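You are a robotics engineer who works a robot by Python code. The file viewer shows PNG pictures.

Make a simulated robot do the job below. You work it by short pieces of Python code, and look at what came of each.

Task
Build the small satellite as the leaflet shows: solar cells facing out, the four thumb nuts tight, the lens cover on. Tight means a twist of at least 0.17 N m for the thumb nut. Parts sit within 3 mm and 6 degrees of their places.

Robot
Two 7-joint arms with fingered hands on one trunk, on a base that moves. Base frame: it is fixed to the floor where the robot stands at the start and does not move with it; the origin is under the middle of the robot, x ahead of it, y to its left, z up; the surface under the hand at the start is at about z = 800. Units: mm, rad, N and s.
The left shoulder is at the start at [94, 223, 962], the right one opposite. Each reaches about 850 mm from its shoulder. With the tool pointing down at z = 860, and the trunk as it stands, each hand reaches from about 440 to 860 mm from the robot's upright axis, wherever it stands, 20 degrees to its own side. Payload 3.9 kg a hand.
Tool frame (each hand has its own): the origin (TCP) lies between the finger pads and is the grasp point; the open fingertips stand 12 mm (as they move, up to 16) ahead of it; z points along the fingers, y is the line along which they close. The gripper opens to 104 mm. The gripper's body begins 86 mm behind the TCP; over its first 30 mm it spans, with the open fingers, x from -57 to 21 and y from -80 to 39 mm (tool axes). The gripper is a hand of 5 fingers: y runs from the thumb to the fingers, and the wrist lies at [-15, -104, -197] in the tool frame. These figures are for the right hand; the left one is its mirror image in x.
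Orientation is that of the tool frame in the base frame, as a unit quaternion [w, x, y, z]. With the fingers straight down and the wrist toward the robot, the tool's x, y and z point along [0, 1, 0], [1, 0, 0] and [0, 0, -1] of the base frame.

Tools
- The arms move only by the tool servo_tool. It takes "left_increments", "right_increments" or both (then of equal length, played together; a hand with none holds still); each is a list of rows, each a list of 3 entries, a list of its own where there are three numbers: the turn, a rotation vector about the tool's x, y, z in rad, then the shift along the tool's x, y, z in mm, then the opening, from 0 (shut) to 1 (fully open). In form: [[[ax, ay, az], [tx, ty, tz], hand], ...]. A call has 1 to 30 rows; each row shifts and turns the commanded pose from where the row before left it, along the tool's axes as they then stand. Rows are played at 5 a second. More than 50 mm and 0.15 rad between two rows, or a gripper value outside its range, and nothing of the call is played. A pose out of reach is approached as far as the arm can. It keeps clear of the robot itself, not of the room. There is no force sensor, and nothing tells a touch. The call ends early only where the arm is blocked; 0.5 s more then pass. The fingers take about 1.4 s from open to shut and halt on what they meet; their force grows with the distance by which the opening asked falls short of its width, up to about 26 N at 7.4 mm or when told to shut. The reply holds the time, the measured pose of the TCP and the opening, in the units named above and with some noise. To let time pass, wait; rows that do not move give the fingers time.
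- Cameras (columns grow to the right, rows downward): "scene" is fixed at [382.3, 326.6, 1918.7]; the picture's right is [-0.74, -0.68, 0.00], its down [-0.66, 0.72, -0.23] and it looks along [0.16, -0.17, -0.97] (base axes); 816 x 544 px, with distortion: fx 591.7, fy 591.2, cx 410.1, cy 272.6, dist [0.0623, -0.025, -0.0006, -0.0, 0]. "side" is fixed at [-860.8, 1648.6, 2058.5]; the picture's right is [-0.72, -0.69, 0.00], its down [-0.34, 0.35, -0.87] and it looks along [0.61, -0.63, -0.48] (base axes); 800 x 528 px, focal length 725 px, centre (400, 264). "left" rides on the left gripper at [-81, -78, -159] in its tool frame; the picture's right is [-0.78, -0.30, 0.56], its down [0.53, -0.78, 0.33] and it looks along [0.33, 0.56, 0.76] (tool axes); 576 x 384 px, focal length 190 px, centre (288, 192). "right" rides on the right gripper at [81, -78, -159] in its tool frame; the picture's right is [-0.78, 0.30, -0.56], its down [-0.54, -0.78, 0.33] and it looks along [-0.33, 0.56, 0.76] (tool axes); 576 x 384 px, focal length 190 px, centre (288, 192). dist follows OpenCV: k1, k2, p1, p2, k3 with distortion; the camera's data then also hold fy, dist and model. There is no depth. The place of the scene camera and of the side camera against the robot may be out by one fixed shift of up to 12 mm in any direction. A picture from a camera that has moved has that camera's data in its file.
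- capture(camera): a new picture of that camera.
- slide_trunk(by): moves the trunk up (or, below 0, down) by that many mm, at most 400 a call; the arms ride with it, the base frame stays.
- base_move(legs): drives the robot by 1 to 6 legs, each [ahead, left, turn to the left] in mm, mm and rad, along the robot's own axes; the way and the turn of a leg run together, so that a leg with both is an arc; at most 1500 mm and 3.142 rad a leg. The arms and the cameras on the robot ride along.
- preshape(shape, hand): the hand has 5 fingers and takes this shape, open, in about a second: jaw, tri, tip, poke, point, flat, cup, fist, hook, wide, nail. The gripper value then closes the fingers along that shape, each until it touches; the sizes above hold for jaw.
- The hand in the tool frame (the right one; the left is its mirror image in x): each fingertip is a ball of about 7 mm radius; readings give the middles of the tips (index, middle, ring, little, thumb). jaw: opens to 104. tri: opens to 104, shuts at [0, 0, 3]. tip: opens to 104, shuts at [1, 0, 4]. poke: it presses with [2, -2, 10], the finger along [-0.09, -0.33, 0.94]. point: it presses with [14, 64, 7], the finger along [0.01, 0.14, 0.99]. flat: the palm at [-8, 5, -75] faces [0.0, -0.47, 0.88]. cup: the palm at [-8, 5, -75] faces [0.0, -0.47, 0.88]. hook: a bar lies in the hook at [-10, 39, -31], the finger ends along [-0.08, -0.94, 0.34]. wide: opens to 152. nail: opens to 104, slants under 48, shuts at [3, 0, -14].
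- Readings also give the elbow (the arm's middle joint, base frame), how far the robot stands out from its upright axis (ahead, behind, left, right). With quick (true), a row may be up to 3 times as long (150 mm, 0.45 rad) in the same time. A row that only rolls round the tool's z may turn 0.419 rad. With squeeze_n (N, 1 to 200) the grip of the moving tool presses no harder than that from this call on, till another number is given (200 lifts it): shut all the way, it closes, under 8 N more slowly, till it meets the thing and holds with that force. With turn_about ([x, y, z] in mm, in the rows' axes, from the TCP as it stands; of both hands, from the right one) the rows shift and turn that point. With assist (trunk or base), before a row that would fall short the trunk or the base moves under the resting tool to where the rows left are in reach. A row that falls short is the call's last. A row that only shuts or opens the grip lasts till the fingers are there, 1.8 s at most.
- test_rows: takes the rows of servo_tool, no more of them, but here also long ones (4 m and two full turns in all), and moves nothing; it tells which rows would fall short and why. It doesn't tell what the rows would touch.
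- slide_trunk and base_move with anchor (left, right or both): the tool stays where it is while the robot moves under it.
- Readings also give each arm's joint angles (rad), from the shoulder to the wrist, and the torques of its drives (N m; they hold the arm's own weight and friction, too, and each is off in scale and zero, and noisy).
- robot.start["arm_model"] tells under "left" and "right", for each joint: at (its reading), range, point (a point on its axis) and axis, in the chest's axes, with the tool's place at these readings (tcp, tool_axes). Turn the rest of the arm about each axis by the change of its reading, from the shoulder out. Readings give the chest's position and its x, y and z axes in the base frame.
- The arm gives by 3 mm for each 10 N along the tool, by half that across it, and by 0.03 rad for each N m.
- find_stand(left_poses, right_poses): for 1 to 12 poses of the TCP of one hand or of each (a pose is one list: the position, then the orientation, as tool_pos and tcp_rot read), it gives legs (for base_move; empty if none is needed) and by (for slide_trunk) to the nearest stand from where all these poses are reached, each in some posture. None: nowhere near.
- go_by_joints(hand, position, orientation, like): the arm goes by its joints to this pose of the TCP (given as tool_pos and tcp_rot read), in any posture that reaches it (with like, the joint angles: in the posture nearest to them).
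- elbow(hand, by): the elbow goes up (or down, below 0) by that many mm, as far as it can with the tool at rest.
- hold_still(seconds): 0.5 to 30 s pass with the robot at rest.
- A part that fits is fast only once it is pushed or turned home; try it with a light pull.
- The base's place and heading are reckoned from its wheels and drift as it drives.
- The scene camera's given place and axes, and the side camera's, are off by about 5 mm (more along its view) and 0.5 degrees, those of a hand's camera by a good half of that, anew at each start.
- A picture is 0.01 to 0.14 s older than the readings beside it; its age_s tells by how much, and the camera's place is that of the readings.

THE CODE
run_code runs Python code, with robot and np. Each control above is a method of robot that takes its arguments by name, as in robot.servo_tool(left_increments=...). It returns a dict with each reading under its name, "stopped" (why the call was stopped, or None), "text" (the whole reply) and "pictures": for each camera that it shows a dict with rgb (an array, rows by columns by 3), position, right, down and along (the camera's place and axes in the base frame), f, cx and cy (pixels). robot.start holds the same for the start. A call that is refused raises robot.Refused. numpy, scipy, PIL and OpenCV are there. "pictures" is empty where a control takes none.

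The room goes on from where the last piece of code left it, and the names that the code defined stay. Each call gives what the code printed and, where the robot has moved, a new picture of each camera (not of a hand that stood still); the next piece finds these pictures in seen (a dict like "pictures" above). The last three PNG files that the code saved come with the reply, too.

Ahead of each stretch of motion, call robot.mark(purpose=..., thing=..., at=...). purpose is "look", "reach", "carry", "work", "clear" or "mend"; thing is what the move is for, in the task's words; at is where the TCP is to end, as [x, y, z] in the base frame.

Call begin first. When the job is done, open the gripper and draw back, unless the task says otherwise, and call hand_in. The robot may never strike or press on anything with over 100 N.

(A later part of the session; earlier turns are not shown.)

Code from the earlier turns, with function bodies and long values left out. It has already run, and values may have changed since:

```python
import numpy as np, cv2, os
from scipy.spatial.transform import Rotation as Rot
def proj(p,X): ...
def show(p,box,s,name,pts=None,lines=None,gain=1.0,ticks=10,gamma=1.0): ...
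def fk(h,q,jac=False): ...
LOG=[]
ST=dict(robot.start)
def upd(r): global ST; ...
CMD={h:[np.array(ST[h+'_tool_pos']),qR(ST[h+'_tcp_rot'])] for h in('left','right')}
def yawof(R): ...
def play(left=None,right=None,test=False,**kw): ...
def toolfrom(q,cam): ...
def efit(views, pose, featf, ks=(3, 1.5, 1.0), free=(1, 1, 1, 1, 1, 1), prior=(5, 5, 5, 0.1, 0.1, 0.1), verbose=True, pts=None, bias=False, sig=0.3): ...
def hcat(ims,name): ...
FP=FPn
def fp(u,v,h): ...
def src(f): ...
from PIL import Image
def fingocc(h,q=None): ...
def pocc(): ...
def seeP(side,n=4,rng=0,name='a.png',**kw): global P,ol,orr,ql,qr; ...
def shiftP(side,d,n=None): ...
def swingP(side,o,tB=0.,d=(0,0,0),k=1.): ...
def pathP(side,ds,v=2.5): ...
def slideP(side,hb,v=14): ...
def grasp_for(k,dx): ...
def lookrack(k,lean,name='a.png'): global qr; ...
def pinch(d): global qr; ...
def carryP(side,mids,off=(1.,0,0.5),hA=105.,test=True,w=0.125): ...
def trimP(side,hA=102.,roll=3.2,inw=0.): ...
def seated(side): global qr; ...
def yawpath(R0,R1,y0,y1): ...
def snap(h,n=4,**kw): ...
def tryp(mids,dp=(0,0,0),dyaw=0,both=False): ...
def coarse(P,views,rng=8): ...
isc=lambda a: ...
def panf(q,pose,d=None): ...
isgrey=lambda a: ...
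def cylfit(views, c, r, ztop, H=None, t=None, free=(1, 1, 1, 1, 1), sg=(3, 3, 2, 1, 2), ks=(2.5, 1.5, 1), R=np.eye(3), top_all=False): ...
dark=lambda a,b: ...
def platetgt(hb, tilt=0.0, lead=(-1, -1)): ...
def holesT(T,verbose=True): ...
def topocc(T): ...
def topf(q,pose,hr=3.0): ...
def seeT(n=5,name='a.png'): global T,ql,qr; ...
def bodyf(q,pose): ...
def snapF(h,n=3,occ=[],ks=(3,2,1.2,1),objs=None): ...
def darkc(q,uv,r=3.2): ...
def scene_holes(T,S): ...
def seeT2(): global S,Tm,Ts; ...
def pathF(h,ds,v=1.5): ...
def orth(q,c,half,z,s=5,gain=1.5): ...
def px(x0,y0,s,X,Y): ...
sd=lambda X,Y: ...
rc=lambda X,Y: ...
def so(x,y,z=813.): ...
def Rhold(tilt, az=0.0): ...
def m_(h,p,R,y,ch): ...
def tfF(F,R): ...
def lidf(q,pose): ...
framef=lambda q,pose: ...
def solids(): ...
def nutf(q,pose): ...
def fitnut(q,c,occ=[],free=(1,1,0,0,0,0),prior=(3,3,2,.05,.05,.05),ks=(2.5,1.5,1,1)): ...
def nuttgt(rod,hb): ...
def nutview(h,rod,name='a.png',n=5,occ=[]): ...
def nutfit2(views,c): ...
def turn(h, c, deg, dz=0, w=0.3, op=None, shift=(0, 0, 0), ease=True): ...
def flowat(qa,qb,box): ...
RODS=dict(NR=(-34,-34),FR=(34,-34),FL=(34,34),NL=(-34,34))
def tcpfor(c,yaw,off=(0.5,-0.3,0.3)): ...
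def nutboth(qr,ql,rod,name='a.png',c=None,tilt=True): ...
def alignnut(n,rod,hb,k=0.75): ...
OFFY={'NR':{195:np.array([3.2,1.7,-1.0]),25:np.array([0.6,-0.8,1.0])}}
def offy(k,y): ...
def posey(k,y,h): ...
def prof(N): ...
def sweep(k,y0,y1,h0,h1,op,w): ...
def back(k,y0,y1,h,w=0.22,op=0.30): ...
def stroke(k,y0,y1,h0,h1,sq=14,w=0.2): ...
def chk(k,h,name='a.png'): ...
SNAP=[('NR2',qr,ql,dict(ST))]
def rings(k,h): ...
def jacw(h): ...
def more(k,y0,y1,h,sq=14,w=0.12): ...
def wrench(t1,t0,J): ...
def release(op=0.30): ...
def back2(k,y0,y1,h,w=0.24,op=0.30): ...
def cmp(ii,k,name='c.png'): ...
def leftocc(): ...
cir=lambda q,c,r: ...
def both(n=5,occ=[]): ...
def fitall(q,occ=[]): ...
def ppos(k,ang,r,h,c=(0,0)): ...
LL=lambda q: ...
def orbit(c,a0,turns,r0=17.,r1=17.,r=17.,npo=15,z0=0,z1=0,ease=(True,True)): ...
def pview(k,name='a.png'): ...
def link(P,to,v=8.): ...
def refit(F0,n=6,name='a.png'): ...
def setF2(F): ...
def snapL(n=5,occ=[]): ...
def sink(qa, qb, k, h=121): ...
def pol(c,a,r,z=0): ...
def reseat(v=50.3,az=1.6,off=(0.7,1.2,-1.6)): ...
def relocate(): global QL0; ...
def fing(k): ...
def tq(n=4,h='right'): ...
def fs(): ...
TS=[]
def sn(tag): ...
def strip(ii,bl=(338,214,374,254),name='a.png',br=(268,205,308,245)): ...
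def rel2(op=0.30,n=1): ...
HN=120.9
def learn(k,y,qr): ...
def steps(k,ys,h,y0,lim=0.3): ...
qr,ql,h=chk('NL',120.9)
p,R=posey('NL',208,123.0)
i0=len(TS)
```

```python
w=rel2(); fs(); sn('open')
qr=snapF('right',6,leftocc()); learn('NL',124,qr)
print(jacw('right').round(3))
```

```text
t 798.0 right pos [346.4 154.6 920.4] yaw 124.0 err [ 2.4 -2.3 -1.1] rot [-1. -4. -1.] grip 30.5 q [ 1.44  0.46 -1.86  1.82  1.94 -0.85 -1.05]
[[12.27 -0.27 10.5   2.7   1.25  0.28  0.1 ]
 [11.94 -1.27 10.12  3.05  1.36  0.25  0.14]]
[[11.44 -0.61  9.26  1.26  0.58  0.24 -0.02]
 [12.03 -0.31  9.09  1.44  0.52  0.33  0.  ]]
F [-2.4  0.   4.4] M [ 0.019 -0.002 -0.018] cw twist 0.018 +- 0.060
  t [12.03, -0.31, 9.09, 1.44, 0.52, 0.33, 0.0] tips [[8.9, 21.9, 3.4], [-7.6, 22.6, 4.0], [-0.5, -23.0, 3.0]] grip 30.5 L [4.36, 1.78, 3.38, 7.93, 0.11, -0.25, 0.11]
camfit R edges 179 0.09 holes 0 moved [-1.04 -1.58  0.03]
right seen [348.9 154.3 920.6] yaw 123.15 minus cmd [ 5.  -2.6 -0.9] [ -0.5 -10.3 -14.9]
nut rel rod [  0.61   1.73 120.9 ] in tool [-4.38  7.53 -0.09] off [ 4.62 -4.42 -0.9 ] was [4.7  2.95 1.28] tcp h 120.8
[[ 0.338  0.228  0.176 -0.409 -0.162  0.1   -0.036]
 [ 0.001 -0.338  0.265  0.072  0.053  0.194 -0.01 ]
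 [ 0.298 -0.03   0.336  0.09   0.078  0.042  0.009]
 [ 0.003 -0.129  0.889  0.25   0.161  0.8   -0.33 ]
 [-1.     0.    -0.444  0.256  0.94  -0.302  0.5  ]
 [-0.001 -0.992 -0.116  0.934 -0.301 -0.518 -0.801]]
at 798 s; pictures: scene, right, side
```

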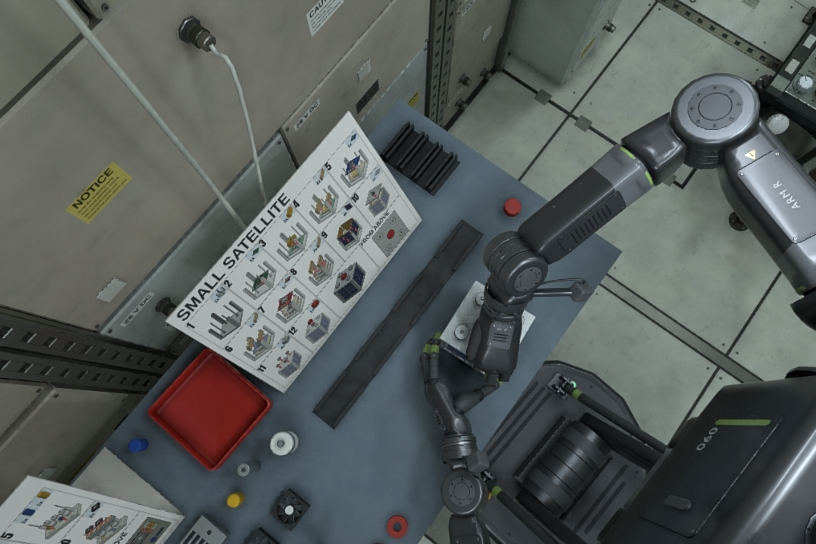

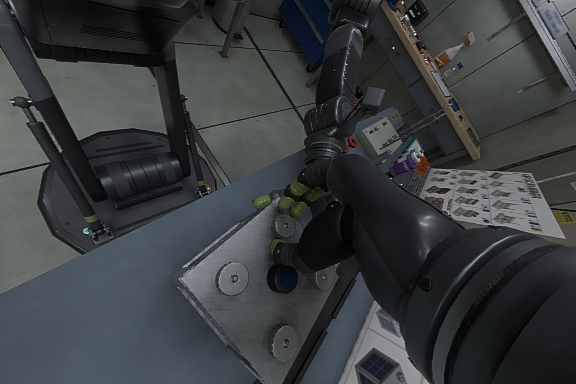

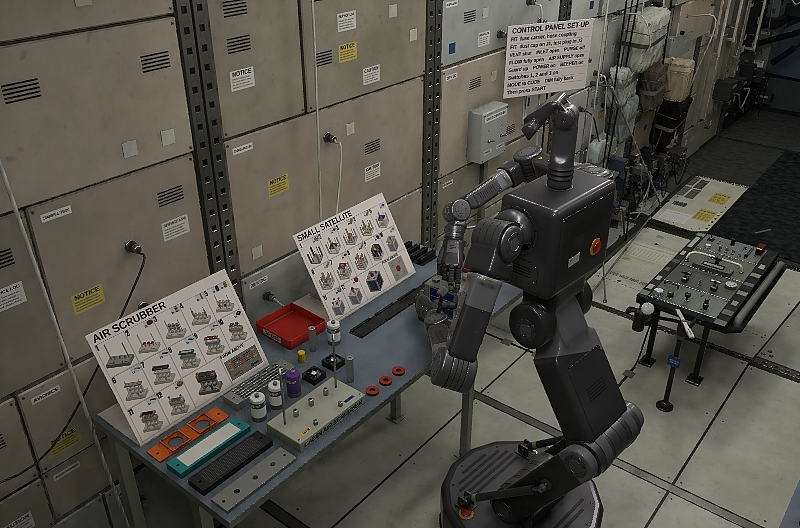

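```python
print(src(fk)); 
def wm(L):
    q=np.array(L['right_joint angles']); pp,RR,J,P=fk('right',q,True); t=np.array(L['right_joint torques'])
    Jv=J[:3,4:]/1000; Jw=J[3:,4:]
    # combination of wrist joints that is blind to a force at the nut (5 mm beyond the TCP)
    Jv=Jv+np.cross(Jw.T,RR[:,2]*0.006).T
    u,s,vt=np.linalg.svd(Jv); c=vt[2]; ax=RR.T@(Jw@c); c=c/ax[2]; ax=ax/ax[2]
    return c@t[4:],c,ax,s
rows=[L for L in LOG if L.get('t',0)>735 and 'right_joint torques' in L]
for L in rows:
    m,c,ax,s=wm(L); R=Rot.from_quat(np.roll(L['right_tcp_rot'],-1)).as_matrix()
    print('%.1f yaw %.0f grip %.1f tw %.3f'%(L['t'],yawof(R)%360 if yawof(R)<-30 else yawof(R),L['right_grip_width'],m),c.round(2),ax.round(2),s.round(3),L['right_joint torques'][4:],L['right_fingertips'][4])
```

```text
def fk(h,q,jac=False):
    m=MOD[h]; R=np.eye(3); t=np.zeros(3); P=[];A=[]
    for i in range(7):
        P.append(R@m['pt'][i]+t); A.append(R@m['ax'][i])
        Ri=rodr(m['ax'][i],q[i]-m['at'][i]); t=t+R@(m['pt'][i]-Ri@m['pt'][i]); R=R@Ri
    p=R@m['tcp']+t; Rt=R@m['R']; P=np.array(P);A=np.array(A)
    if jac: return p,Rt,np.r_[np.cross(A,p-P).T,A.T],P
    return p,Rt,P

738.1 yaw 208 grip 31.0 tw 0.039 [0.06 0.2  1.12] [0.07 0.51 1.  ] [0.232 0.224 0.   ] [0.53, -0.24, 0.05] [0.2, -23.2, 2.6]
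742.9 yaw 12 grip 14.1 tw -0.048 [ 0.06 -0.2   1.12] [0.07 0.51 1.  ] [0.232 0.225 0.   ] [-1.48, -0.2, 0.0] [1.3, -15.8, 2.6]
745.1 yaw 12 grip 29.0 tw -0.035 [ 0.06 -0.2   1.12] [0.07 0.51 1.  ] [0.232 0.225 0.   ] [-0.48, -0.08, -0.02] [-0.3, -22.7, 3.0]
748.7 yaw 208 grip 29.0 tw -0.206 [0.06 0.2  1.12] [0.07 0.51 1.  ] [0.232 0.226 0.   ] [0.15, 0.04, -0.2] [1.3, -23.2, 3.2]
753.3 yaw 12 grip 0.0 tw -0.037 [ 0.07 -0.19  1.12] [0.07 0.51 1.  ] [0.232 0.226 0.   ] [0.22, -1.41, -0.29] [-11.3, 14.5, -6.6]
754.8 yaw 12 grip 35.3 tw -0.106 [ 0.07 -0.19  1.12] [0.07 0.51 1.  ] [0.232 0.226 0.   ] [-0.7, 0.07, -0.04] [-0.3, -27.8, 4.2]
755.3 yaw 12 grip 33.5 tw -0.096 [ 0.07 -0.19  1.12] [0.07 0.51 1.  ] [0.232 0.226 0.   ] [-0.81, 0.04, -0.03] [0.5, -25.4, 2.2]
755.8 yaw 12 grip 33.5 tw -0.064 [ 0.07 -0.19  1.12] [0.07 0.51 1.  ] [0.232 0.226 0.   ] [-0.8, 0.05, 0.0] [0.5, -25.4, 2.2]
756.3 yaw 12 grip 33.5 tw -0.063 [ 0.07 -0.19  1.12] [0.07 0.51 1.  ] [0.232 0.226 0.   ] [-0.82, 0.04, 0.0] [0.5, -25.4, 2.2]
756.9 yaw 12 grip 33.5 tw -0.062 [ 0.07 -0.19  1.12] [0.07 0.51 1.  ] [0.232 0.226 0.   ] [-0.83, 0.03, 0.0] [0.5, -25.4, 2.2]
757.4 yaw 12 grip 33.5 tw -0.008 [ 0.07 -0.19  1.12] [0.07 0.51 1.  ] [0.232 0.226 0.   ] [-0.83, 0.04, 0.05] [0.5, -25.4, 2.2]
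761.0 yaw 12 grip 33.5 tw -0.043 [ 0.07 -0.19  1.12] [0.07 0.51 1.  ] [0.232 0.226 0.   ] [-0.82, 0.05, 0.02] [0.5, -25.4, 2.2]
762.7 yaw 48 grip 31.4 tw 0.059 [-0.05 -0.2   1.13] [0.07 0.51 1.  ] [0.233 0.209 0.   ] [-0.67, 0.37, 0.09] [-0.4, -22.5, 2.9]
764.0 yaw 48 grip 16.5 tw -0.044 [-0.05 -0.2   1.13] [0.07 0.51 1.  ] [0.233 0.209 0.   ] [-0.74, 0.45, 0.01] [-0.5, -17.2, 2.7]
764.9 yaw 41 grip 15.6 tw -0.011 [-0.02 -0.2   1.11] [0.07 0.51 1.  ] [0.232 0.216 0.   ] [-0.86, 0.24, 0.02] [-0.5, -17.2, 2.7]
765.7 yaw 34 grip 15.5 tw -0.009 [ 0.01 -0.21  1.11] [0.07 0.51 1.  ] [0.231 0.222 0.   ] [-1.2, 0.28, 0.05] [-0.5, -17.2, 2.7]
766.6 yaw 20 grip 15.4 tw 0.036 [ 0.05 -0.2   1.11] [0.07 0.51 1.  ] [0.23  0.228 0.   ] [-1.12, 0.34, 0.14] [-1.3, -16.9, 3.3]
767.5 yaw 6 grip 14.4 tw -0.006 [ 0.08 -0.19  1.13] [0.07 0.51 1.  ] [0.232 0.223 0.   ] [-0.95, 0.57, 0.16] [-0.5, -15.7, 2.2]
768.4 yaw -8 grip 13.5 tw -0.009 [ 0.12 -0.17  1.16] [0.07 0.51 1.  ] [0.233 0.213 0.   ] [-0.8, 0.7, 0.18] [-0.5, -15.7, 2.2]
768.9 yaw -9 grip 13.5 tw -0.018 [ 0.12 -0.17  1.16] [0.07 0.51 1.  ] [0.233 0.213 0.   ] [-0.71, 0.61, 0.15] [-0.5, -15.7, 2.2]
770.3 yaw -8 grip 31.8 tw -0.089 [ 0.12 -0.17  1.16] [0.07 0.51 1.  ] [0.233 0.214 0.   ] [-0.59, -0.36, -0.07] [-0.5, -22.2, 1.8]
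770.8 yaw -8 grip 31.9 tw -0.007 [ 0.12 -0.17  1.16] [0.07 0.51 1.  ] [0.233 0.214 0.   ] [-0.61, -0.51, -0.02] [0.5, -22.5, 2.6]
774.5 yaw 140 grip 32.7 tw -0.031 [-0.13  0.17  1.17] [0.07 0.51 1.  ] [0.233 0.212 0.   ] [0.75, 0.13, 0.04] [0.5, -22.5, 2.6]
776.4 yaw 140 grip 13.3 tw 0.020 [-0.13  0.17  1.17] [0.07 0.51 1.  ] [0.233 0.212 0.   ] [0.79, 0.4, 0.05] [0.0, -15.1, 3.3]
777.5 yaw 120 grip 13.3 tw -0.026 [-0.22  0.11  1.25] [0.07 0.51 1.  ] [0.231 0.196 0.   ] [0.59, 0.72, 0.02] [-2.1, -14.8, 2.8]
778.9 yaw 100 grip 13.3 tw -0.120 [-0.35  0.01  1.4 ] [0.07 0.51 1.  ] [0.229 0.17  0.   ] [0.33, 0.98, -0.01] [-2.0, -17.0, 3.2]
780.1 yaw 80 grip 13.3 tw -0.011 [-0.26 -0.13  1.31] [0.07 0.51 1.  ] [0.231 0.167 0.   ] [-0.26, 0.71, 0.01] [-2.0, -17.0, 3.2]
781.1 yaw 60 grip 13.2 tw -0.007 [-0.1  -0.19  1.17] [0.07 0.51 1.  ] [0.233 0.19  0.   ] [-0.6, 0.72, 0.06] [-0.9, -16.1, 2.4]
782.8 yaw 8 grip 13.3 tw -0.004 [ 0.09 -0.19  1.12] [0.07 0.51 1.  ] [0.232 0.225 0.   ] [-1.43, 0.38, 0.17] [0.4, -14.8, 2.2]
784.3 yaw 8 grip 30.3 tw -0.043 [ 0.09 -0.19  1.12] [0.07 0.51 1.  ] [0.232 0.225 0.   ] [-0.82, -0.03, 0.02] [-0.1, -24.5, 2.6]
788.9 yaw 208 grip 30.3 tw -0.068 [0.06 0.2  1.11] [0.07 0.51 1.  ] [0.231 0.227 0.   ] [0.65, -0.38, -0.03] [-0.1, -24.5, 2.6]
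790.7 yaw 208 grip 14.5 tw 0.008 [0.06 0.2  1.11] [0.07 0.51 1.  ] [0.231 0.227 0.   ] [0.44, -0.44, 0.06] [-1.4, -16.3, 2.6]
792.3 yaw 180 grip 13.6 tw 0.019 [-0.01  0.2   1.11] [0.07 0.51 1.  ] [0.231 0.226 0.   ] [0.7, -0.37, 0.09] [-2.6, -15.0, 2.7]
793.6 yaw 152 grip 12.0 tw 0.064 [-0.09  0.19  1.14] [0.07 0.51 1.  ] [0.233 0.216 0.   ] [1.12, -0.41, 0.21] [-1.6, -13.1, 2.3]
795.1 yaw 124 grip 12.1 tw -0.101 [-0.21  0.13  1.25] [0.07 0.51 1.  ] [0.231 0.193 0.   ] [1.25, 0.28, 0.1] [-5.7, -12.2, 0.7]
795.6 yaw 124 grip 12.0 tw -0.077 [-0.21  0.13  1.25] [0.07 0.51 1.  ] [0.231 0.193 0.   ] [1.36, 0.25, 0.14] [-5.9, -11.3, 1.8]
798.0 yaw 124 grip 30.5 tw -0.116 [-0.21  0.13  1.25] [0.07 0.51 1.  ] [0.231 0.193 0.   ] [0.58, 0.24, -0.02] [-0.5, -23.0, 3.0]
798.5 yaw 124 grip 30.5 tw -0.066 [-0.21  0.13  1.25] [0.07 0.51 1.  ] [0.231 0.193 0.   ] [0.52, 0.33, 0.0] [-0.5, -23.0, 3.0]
at 798 s; pictures: none, as the robot has not moved
```

```python
OFFY['NL'].pop(124,None); OFFY['NL'][140]=np.array([4.4,2.0,0.0]); OFFY['NL'][48]=np.array([2.7,1.8,-0.8]); OFFY['NL'][0]=np.array([2.4,2.0,-1.2])
print(OFFY['NL'])
back2('NL',124,50,122.8); fs()
relocate(); print(FP[0],np.degrees(np.arctan2(FP[1][1,0],FP[1][0,0])))
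NUTS={k:fp(*RODS[k],121.0) for k in RODS}; HN=120.4
qr,ql,h=chk('NL',120.4); SNAP.append(('NL',qr,ql,dict(ST))); learn('NL',50,qr)
```

```text
{48: array([ 2.7,  1.8, -0.8]), 0: array([ 2.4,  2. , -1.2]), 208: array([4.2, 4. , 0. ]), 140: array([4.4, 2. , 0. ])}
t 800.3 right pos [345.2 156.4 922.7] yaw 49.6 err [ 0.9 -2.1 -0.7] rot [ 1. -3. -7.] grip 30.5 q [ 1.21  0.56 -1.74  2.24  0.56 -1.09  1.02]
  t [9.91, -0.04, 8.01, 3.48, -0.71, 0.3, 0.02] tips [[8.9, 21.9, 3.4], [-7.6, 22.6, 4.0], [-0.5, -23.0, 3.0]] grip 30.5 L [3.62, 1.31, 3.25, 7.77, 0.06, -0.48, 0.07]
p [388.37 128.63 799.81] yaw 9.59 pitch 0.00 roll 0.00 n,med [(195, 0.07)] sd [0.07 0.06 0.  ] [0.   0.   0.08] 
camfit L edges 129 0.11 holes 0 moved [1.71 1.39 0.5 ]
left seen [379.6 182.5 868.8] yaw 10.26 minus cmd [ 0.8  1.1 -1.9] [-3.2 -1.2 -4.8]
[[63.7, 53.7, 74.7], [62.7, 55.4, 57.7], [62.6, 63.2, 42.2], [54.9, 83.7, 31.7], [-67.2, 54.5, 69.5]] [3.62, 1.31, 3.25, 7.77, 0.06, -0.48, 0.07]
[388.44753762 128.82759323 799.81485592] 9.589396647571817
camfit R edges 152 0.14 holes 0 moved [ 1.04 -0.26 -0.13]
right seen [347.9 157.3 923.9] yaw 49.70 minus cmd [ 3.6 -1.2  0.5] [ 2.7 -6.5 -5.3]
camfit L edges 117 0.09 holes 0 moved [0.13 0.31 0.19]
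left seen [379.5 182.6 868.9] yaw 10.23 minus cmd [ 0.7  1.3 -1.8] [-3.8 -0.  -5.4]
p [348.42 155.64 920.76] yaw 0.00 pitch 0.00 roll 0.00 n,med [(31, 0.18), (8, 0.08)] sd [0.18 0.13 0.2 ] [0. 0. 0.] 
nut rel rod [ -1.    -0.89 120.95] in tool [-1.44 -0.91  3.17]
tq [9.91, -0.04, 8.01, 3.48, -0.71, 0.3, 0.02] [3.62, 1.31, 3.25, 7.77, 0.06, -0.48, 0.07] [[8.9, 21.9, 3.4], [-7.6, 22.6, 4.0], [-25.0, -6.8, -54.9], [-35.5, -7.3, -62.7], [-0.5, -23.0, 3.0]]
nut rel rod [ -0.64  -0.87 120.4 ] in tool [-1.65 -0.63  3.72] off [ 4.12 -0.28  0.54] was [ 2.74  1.8  -0.78] tcp h 124.1
at 800 s; pictures: scene, right, side, a.png
```

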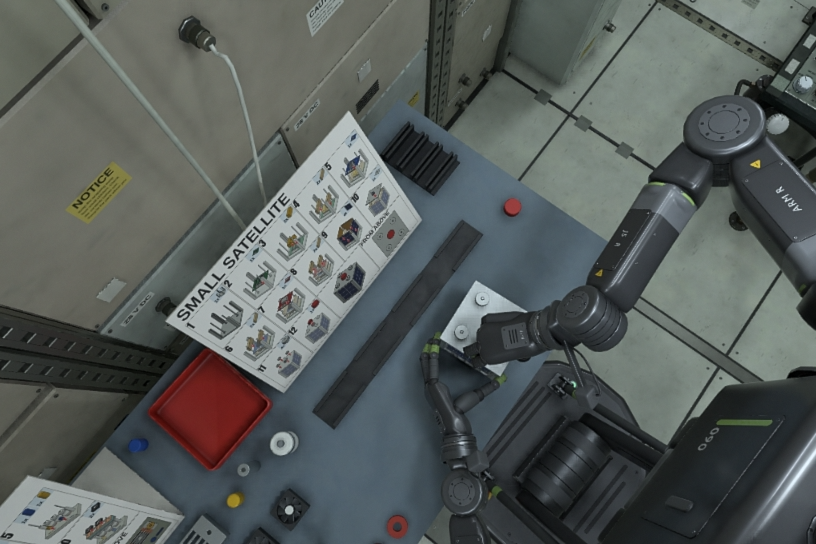

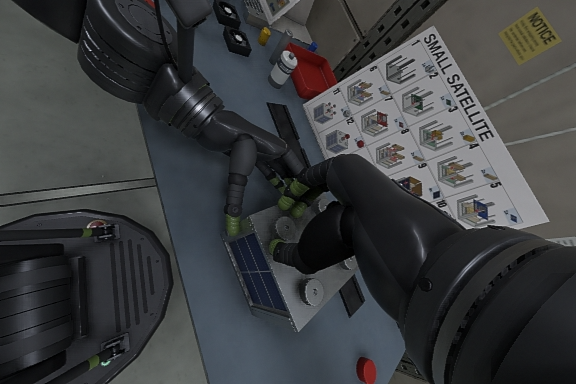

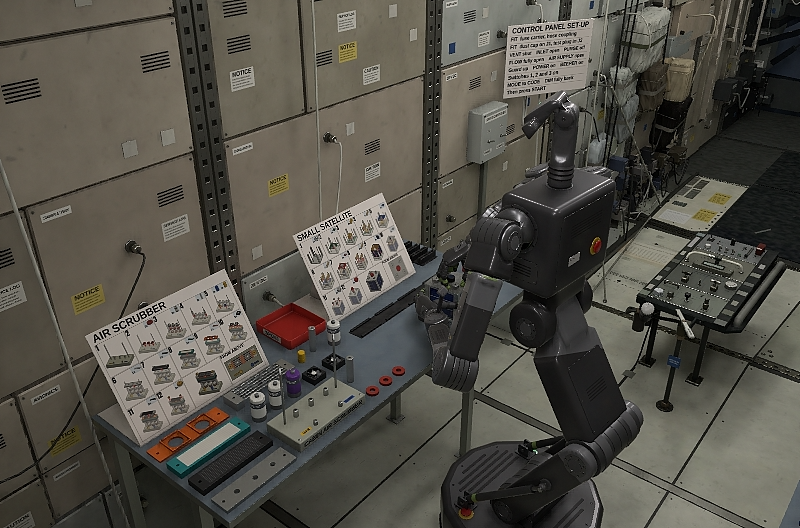

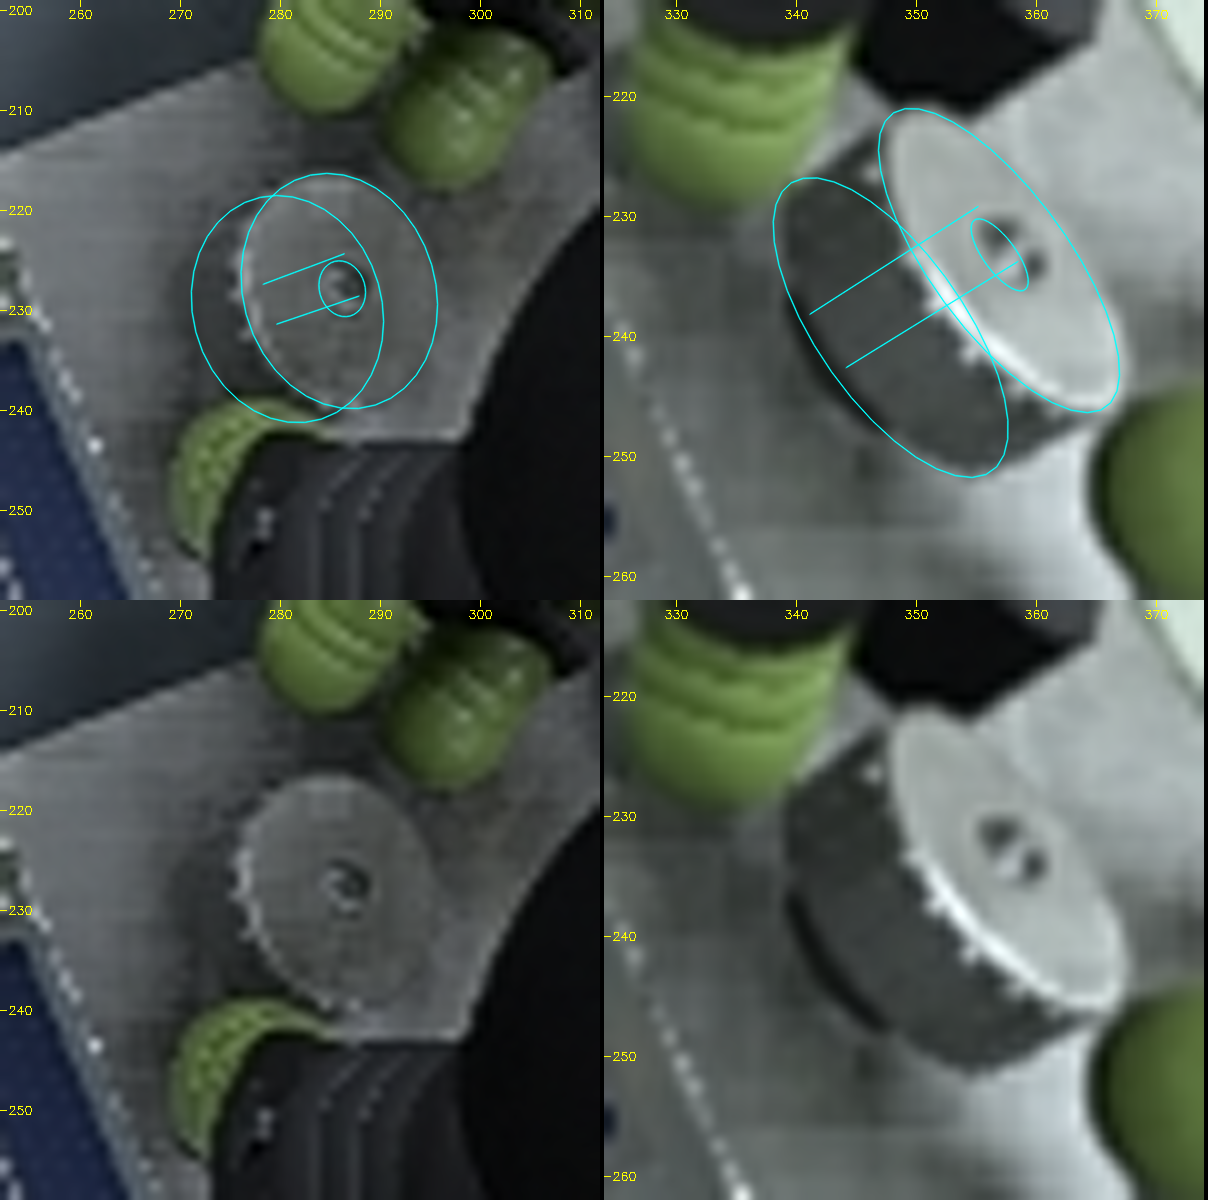

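```python
def fs():
    T=np.array(ST['right_fingertips']); print('  tw %.3f'%wm(ST)[0],'t',ST['right_joint torques'][4:],'tips',T[[0,1,4]].tolist(),'grip',ST['right_grip_width'])
OFFY['NL'][0]=OFFY['NL'][50]+[-0.3,0.3,-0.5]; OFFY['NL'][50]=OFFY['NL'][50]+[-0.4,0.3,0]
p,R=posey('NL',50,122.6); i0=len(TS)
play(right=[(p,R,0.3),(p,R,0.)],squeeze_n=14); fs(); sn(50)
y=steps('NL',(41,32,23,14),122.6,50,lim=0.5)
strip(range(i0,len(TS)))
```

```text
t 801.6 right pos [346.8 155.3 921. ] yaw 49.8 err [ 2.4 -0.5 -0.9] rot [-3. -3. -4.] grip 16.0 q [ 1.21  0.57 -1.75  2.24  0.56 -1.08  1.01]
  tw -0.062 t [-0.59, 0.44, 0.0] tips [[8.6, 13.8, 4.0], [-8.9, 14.9, 4.4], [-0.5, -16.7, 2.8]] grip 16.0
t 802.6 right pos [346.5 155.4 920.8] yaw 41.0 err [ 2.2 -0.6 -1.2] rot [-1. -2. -1.] grip 14.4 q [ 1.18  0.54 -1.73  2.26  0.49 -1.23  1.17]
  tw 0.010 t [-0.95, -0.07, -0.01] tips [[9.5, 12.5, 3.8], [-8.5, 14.8, 4.2], [-1.4, -16.2, 3.4]] grip 14.4
t 803.4 right pos [346.5 155.6 920.9] yaw 32.3 err [ 2.3 -0.6 -1.2] rot [-2.  1.  5.] grip 15.2 q [ 1.13  0.49 -1.7   2.27  0.44 -1.37  1.3 ]
  tw 0.068 t [-1.35, -0.04, 0.08] tips [[8.4, 13.6, 2.9], [-8.7, 14.9, 4.4], [-1.4, -16.2, 3.4]] grip 15.2
t 804.2 right pos [346.5 155.8 920.8] yaw 23.3 err [ 2.4 -0.6 -1.3] rot [-2.  1.  4.] grip 15.1 q [ 1.1   0.44 -1.69  2.26  0.4  -1.52  1.44]
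  tw 0.039 t [-1.05, -0.23, 0.04] tips [[8.4, 13.6, 2.9], [-8.7, 14.9, 4.4], [-2.4, -14.4, 1.7]] grip 15.1
t 804.9 right pos [346.4 155.7 920.8] yaw 14.4 err [ 2.4 -0.9 -1.4] rot [0. 0. 7.] grip 14.7 q [ 1.06  0.39 -1.66  2.25  0.37 -1.66  1.56]
  tw 0.075 t [-1.1, 0.07, 0.15] tips [[8.8, 11.9, 2.7], [-10.1, 12.1, 2.0], [-0.8, -13.2, 2.1]] grip 14.7
at 805 s; pictures: scene, right, side, a.png
```

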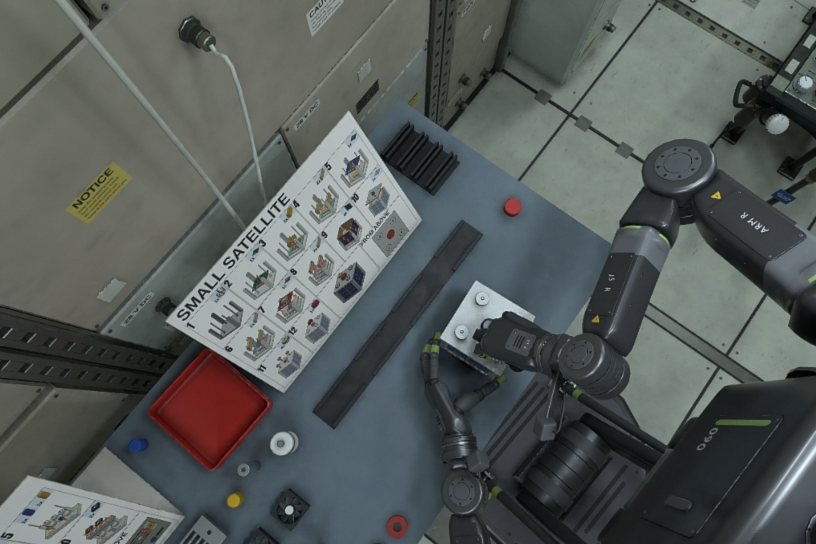

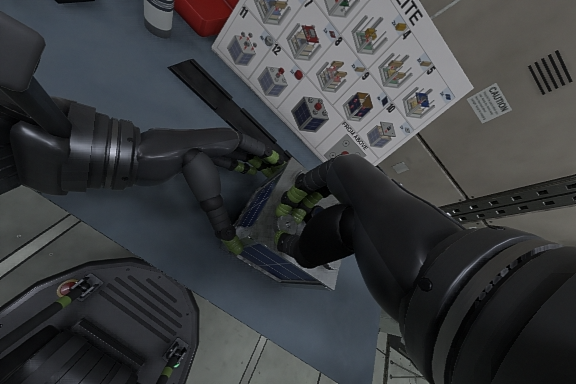

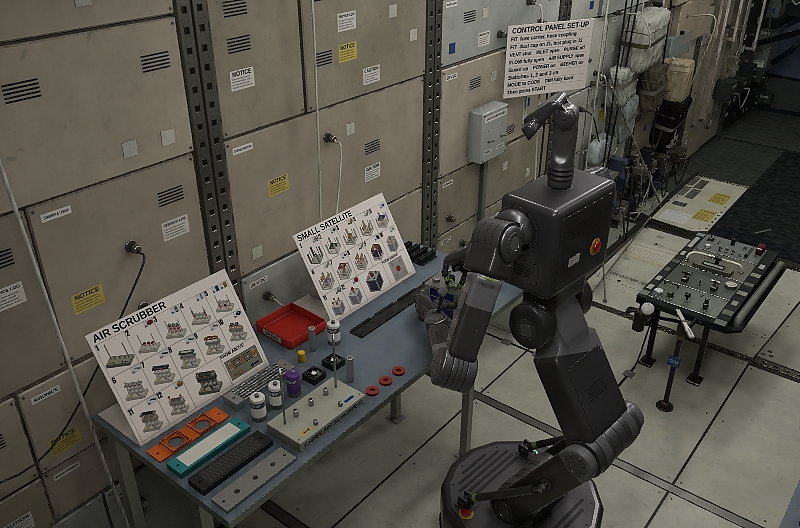

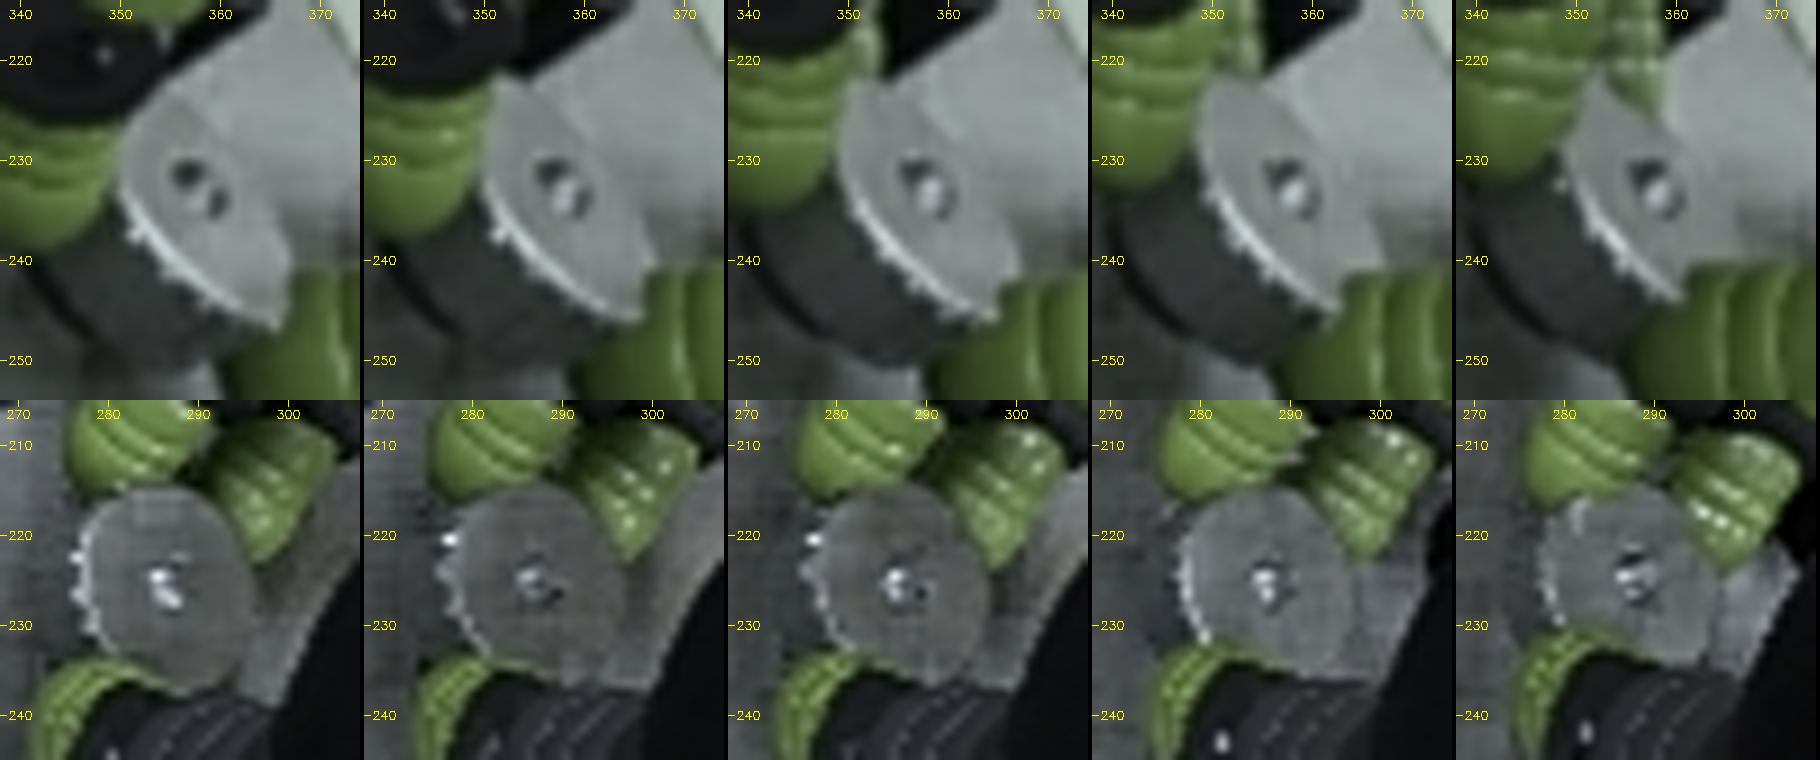

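```python
ql=snapL(10,[]); qr=snapF('right',8,leftocc()); p,R=toolfrom(qr,'R'); T=np.array(ST['right_fingertips'])
print('tips rel rod',[(((p+R@T[i])-fp(*RODS['NL'],0))@FP[1]).round(1).tolist() for i in (0,1,4)])
L=[cir(ql,p+R@T[i],7) for i in (0,1,4)]
b=(320,195,400,275)
hcat([show(TS[i0][2],b,8,None,gain=1.6),show(ql,b,8,None,gain=1.6),show(ql,b,8,None,gain=1.6,lines=L)],'a.png')
```

```text
camfit L edges 119 0.11 holes 0 moved [0.28 0.82 0.54]
left seen [379.3 183.  869.1] yaw 10.14 minus cmd [ 0.5  1.7 -1.6] [-3.2  1.1 -7.1]
camfit R edges 153 0.18 holes 0 moved [0.8  0.17 0.33]
right seen [347.1 156.1 921.2] yaw 14.31 minus cmd [ 3.1 -0.6 -1. ] [ 3.  -0.7  5.5]
tips rel rod [[8.9, 9.5, 118.8], [10.7, -9.3, 119.4], [-15.3, -2.1, 119.3]]
at 805 s; pictures: a.png
```

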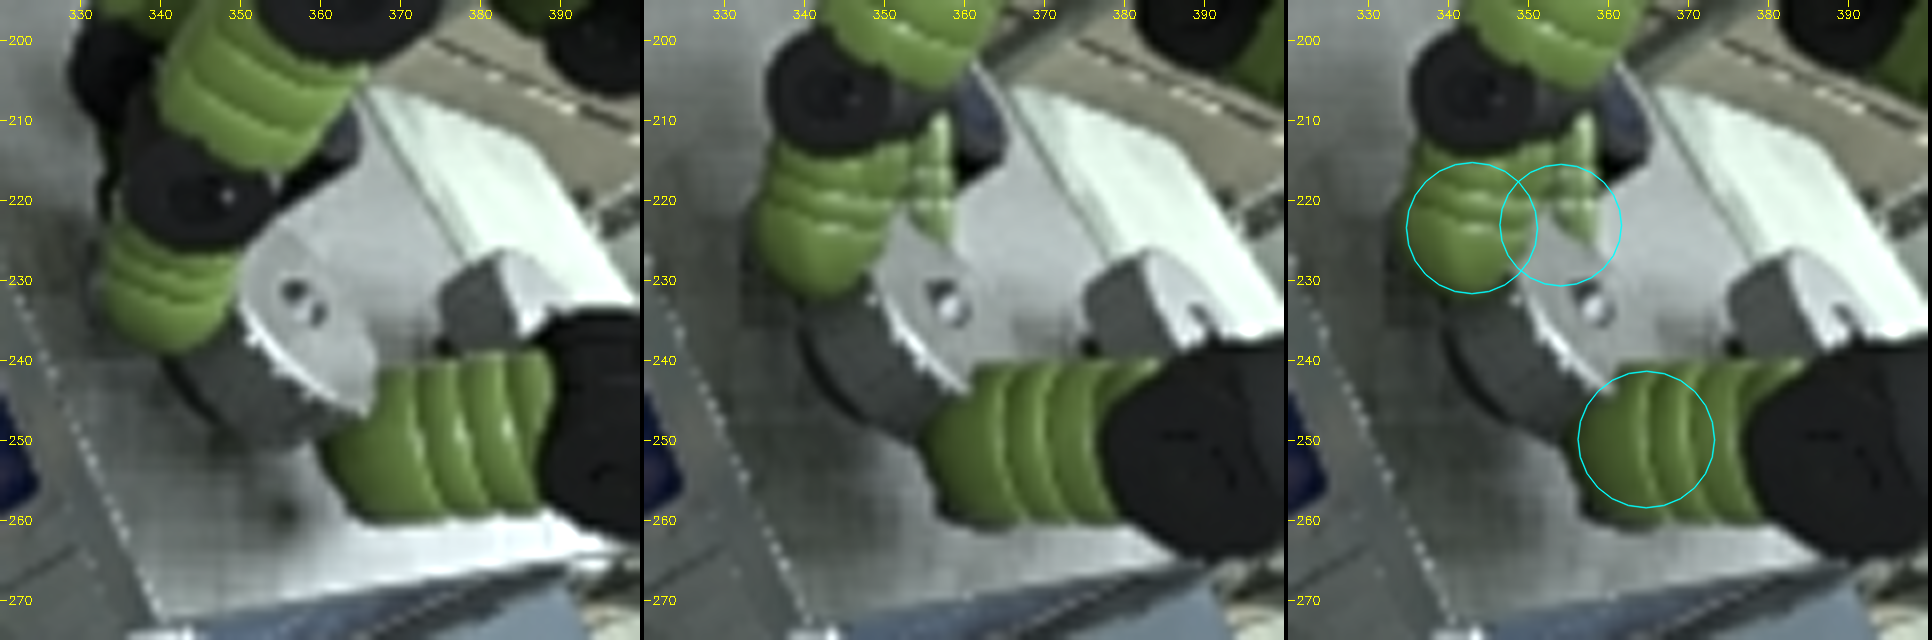

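```python
y=steps('NL',(5,-4),122.2,14,lim=0.5)
def tw(n=2):
    v=[wm(ST)[0]]+[wm(upd(robot.hold_still(seconds=0.5)))[0] for i in range(n)]; print('tw',np.round(v,3)); return np.mean(v)
a=tw(2)
strip(range(len(TS)-4,len(TS)))
```

```text
t 805.7 right pos [346.6 154.7 920.7] yaw 5.4 err [ 2.6 -2.1 -1.2] rot [1. 1. 6.] grip 14.4 q [ 1.02  0.33 -1.64  2.23  0.36 -1.8   1.67]
  tw 0.105 t [-0.66, 0.01, 0.15] tips [[8.8, 11.9, 2.7], [-10.2, 14.3, 4.5], [-0.8, -13.2, 2.1]] grip 14.4
t 806.6 right pos [346.6 154.7 920.7] yaw -3.6 err [ 2.5 -2.4 -1.3] rot [-0. -3.  8.] grip 14.3 q [ 0.99  0.28 -1.62  2.19  0.35 -1.92  1.78]
  tw 0.072 t [-0.64, 0.07, 0.14] tips [[8.8, 11.9, 2.7], [-10.2, 14.3, 4.5], [-0.8, -13.2, 2.1]] grip 14.3
tw [0.072 0.03  0.022]
at 808 s; pictures: scene, right, side, a.png
```

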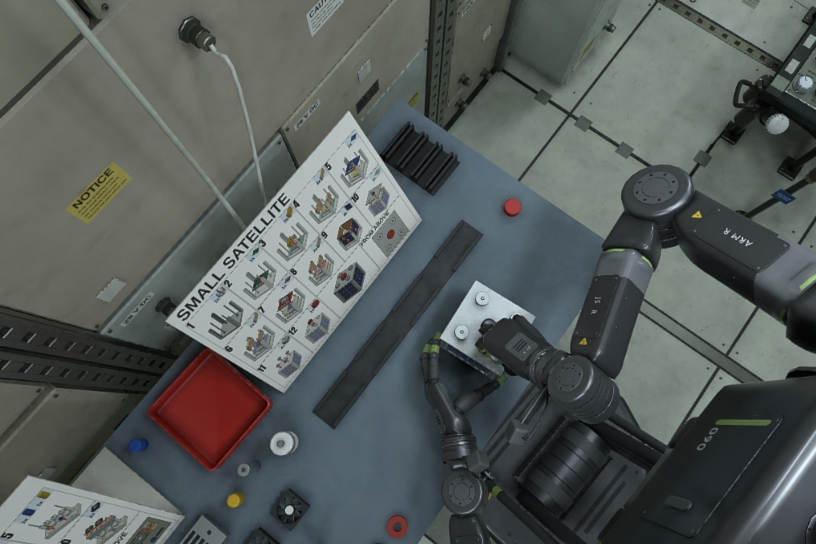

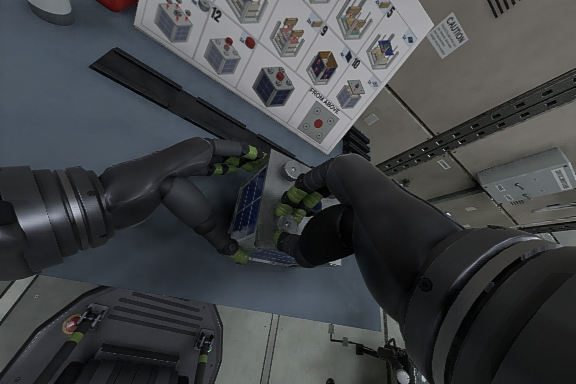

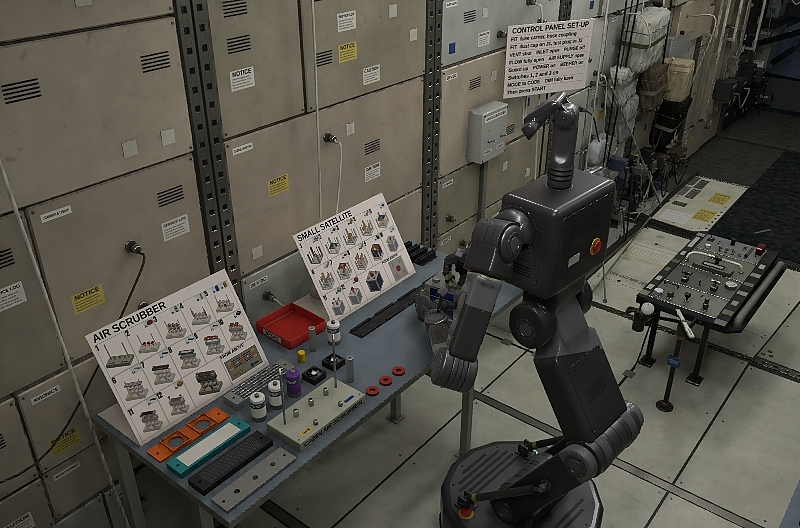

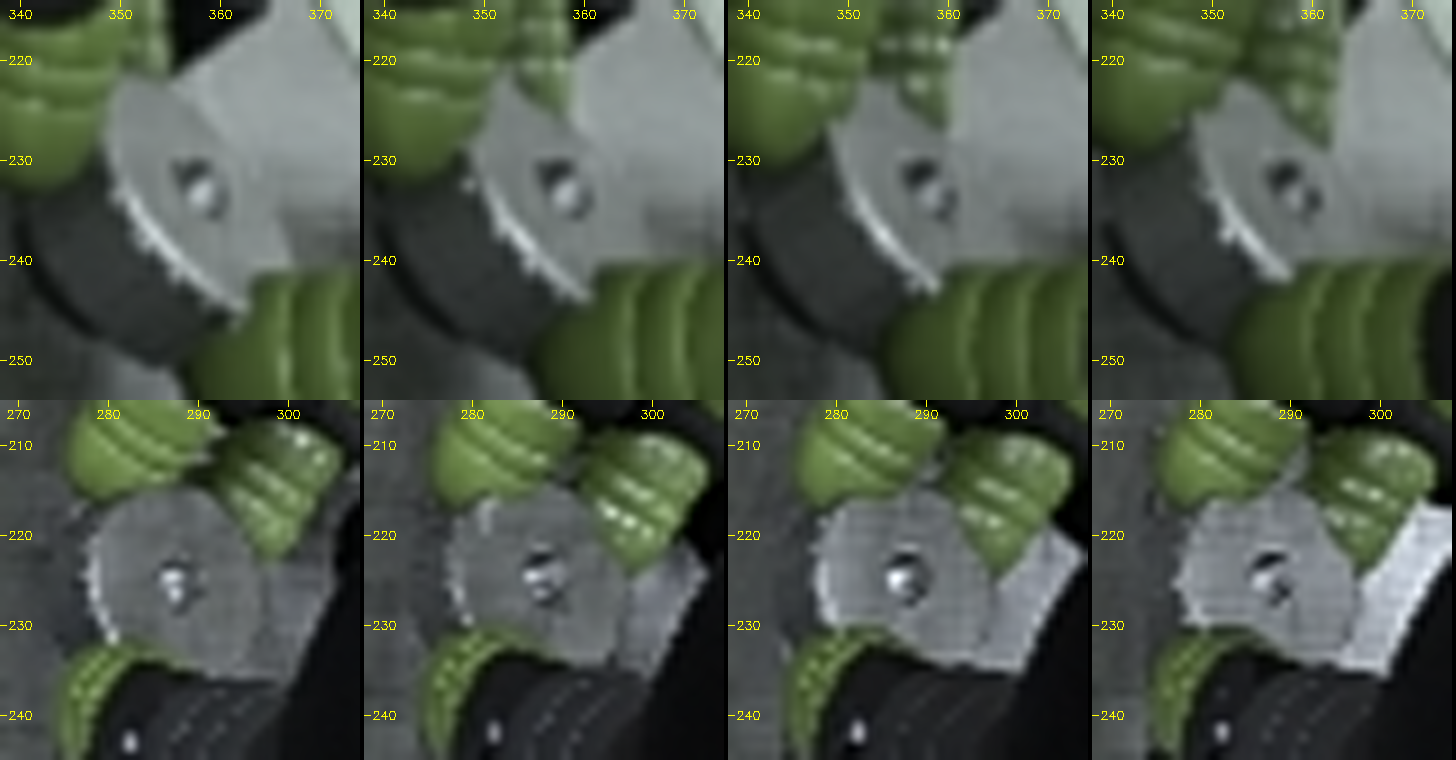

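```python
from scipy.ndimage import map_coordinates, gaussian_filter1d
import inspect
ql=snapL(10,[])
k='NL'; 
n=efit([(ql,fingocc('right',snapF('right',4,leftocc())))],(fp(*RODS[k],120.6),np.eye(3)),nutf,ks=(2,1.5,1,1),free=(1,1,1,0,0,0),prior=(1,1,1,.05,.05,.05))
print((n[0]-fp(*RODS[k],0))@FP[1])
def unwrap(q,img,c,sh=(0,0),a=None,hs=np.arange(1.5,-10.6,-0.25),r=12.2):
    d=np.array(q['position'])-c; a0=np.degrees(np.arctan2(d[1],d[0])); a=np.arange(-80,80.1,1) if a is None else a
    A=np.radians(a0+a); out=[]
    for h in hs:
        rr=r-max(h,0)*1.5
        P=c+np.c_[rr*np.cos(A),rr*np.sin(A),np.full(len(A),min(h,0))]; u=proj(q,P)+sh
        out.append(map_coordinates(img,[u[:,1],u[:,0]],order=3))
    return np.array(out),a0
def gray(p): return p['f32'].mean(2)
ims=[]
ref=dict(ql)
for i in range(i0,len(TS)):
    qq=dict(ql); qq['f32']=TS[i][2]['f32']; qq['rgb']=TS[i][2]['rgb']; qq.pop('spl',None)
    f,cc=flowat(ql,qq,(300,150,335,200))
    U,a0=unwrap(ql,gray(qq),n[0],f); Hh=U-gaussian_filter1d(U,7,axis=1)
    im=np.clip(128+Hh*9,0,255).astype(np.uint8); im=cv2.resize(im,None,fx=6,fy=3,interpolation=cv2.INTER_CUBIC); cv2.putText(im,str(TS[i][0]),(5,20),0,0.7,255,2); ims.append(im); print(TS[i][0],f.round(2),cc)
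Image.fromarray(np.vstack(ims)).save('a.png')
```

```text
camfit L edges 132 0.13 holes 0 moved [0.56 1.06 0.53]
left seen [379.5 183.2 869.1] yaw 10.11 minus cmd [ 0.7  1.8 -1.6] [-3.7  1.5 -7.6]
camfit R edges 125 0.13 holes 0 moved [ 1.62  0.47 -0.03]
right seen [347.  156.3 920.6] yaw -3.76 minus cmd [ 2.9 -0.8 -1.4] [ 3.5 -3.2  4.2]
p [348.22 155.7  921.49] yaw 0.00 pitch 0.00 roll 0.00 n,med [(13, 0.15)] sd [0.43 0.81 0.41] [0. 0. 0.] 
[ -1.18691918  -0.80670941 121.67177259]
50 [-0.14 -0.05] 0.965
41 [-0.12 -0.04] 0.984
32 [-0.1  -0.01] 0.99
23 [-0.11 -0.02] 0.993
14 [-0.04 -0.01] 0.996
5 [-0.03 -0.04] 0.997
-4 [-0.04 -0.04] 0.998
at 808 s; pictures: a.png
```

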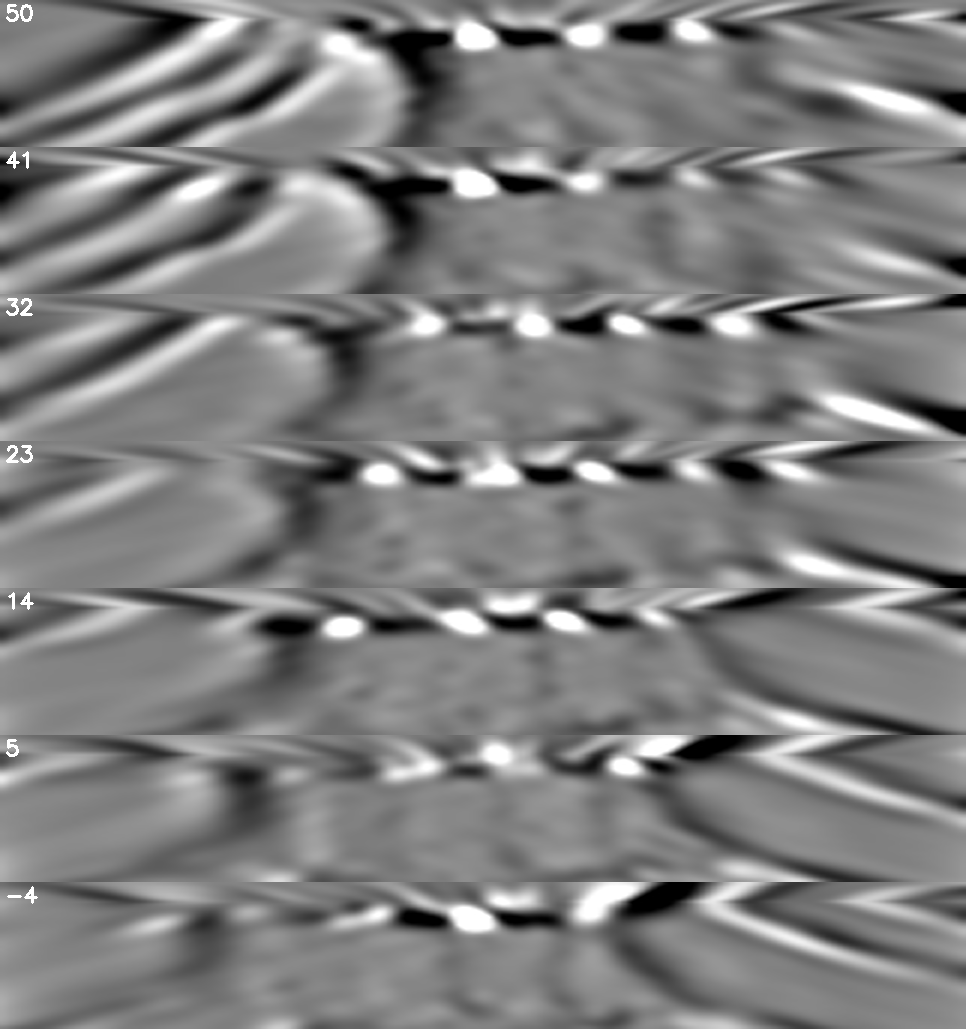

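```python
w=release(); fs()
back2('NL',-4,58,122.2); fs()
qr=snapF('right',6,leftocc()); learn('NL',58,qr)
```

```text
t 809.1 right pos [346.6 155.2 920.7] yaw -3.9 err [ 2.5 -1.9 -1.3] rot [-1. -1.  2.] grip 31.8 q [ 0.99  0.27 -1.61  2.19  0.35 -1.92  1.78]
[9.03, -3.36, 7.05, 4.84, -0.48, 0.14, 0.09] [9.54, -0.86, 6.83, 3.67, -0.82, -0.13, 0.04]
F [-3.8  1.2  3.1] M [-0.042 -0.003 -0.079] cw twist 0.079 +- 0.059
  tw -0.030 t [-0.82, -0.13, 0.04] tips [[9.1, 22.0, 2.9], [-8.8, 21.4, 4.6], [0.4, -22.9, 2.9]] grip 31.8
t 810.9 right pos [348.4 153.7 920. ] yaw 57.8 err [ 3.9 -1.8 -1.5] rot [-4. -5. -3.] grip 31.8 q [ 1.28  0.59 -1.8   2.21  0.65 -0.95  0.87]
  tw -0.010 t [-0.44, 0.3, 0.01] tips [[9.1, 22.0, 2.9], [-8.8, 21.4, 4.6], [0.4, -22.9, 2.9]] grip 31.8
camfit R edges 153 0.14 holes 0 moved [ 0.83 -0.75  1.51]
right seen [348.3 154.2 921.8] yaw 57.67 minus cmd [ 3.8 -1.3  0.3] [  3.1 -10.1  -5.8]
nut rel rod [ -0.54  -0.68 120.4 ] in tool [0.5  1.77 1.62] off [ 4.24 -0.55  0.3 ] was [3.78 0.2  0.49] tcp h 122.0
at 811 s; pictures: scene, right, side
```

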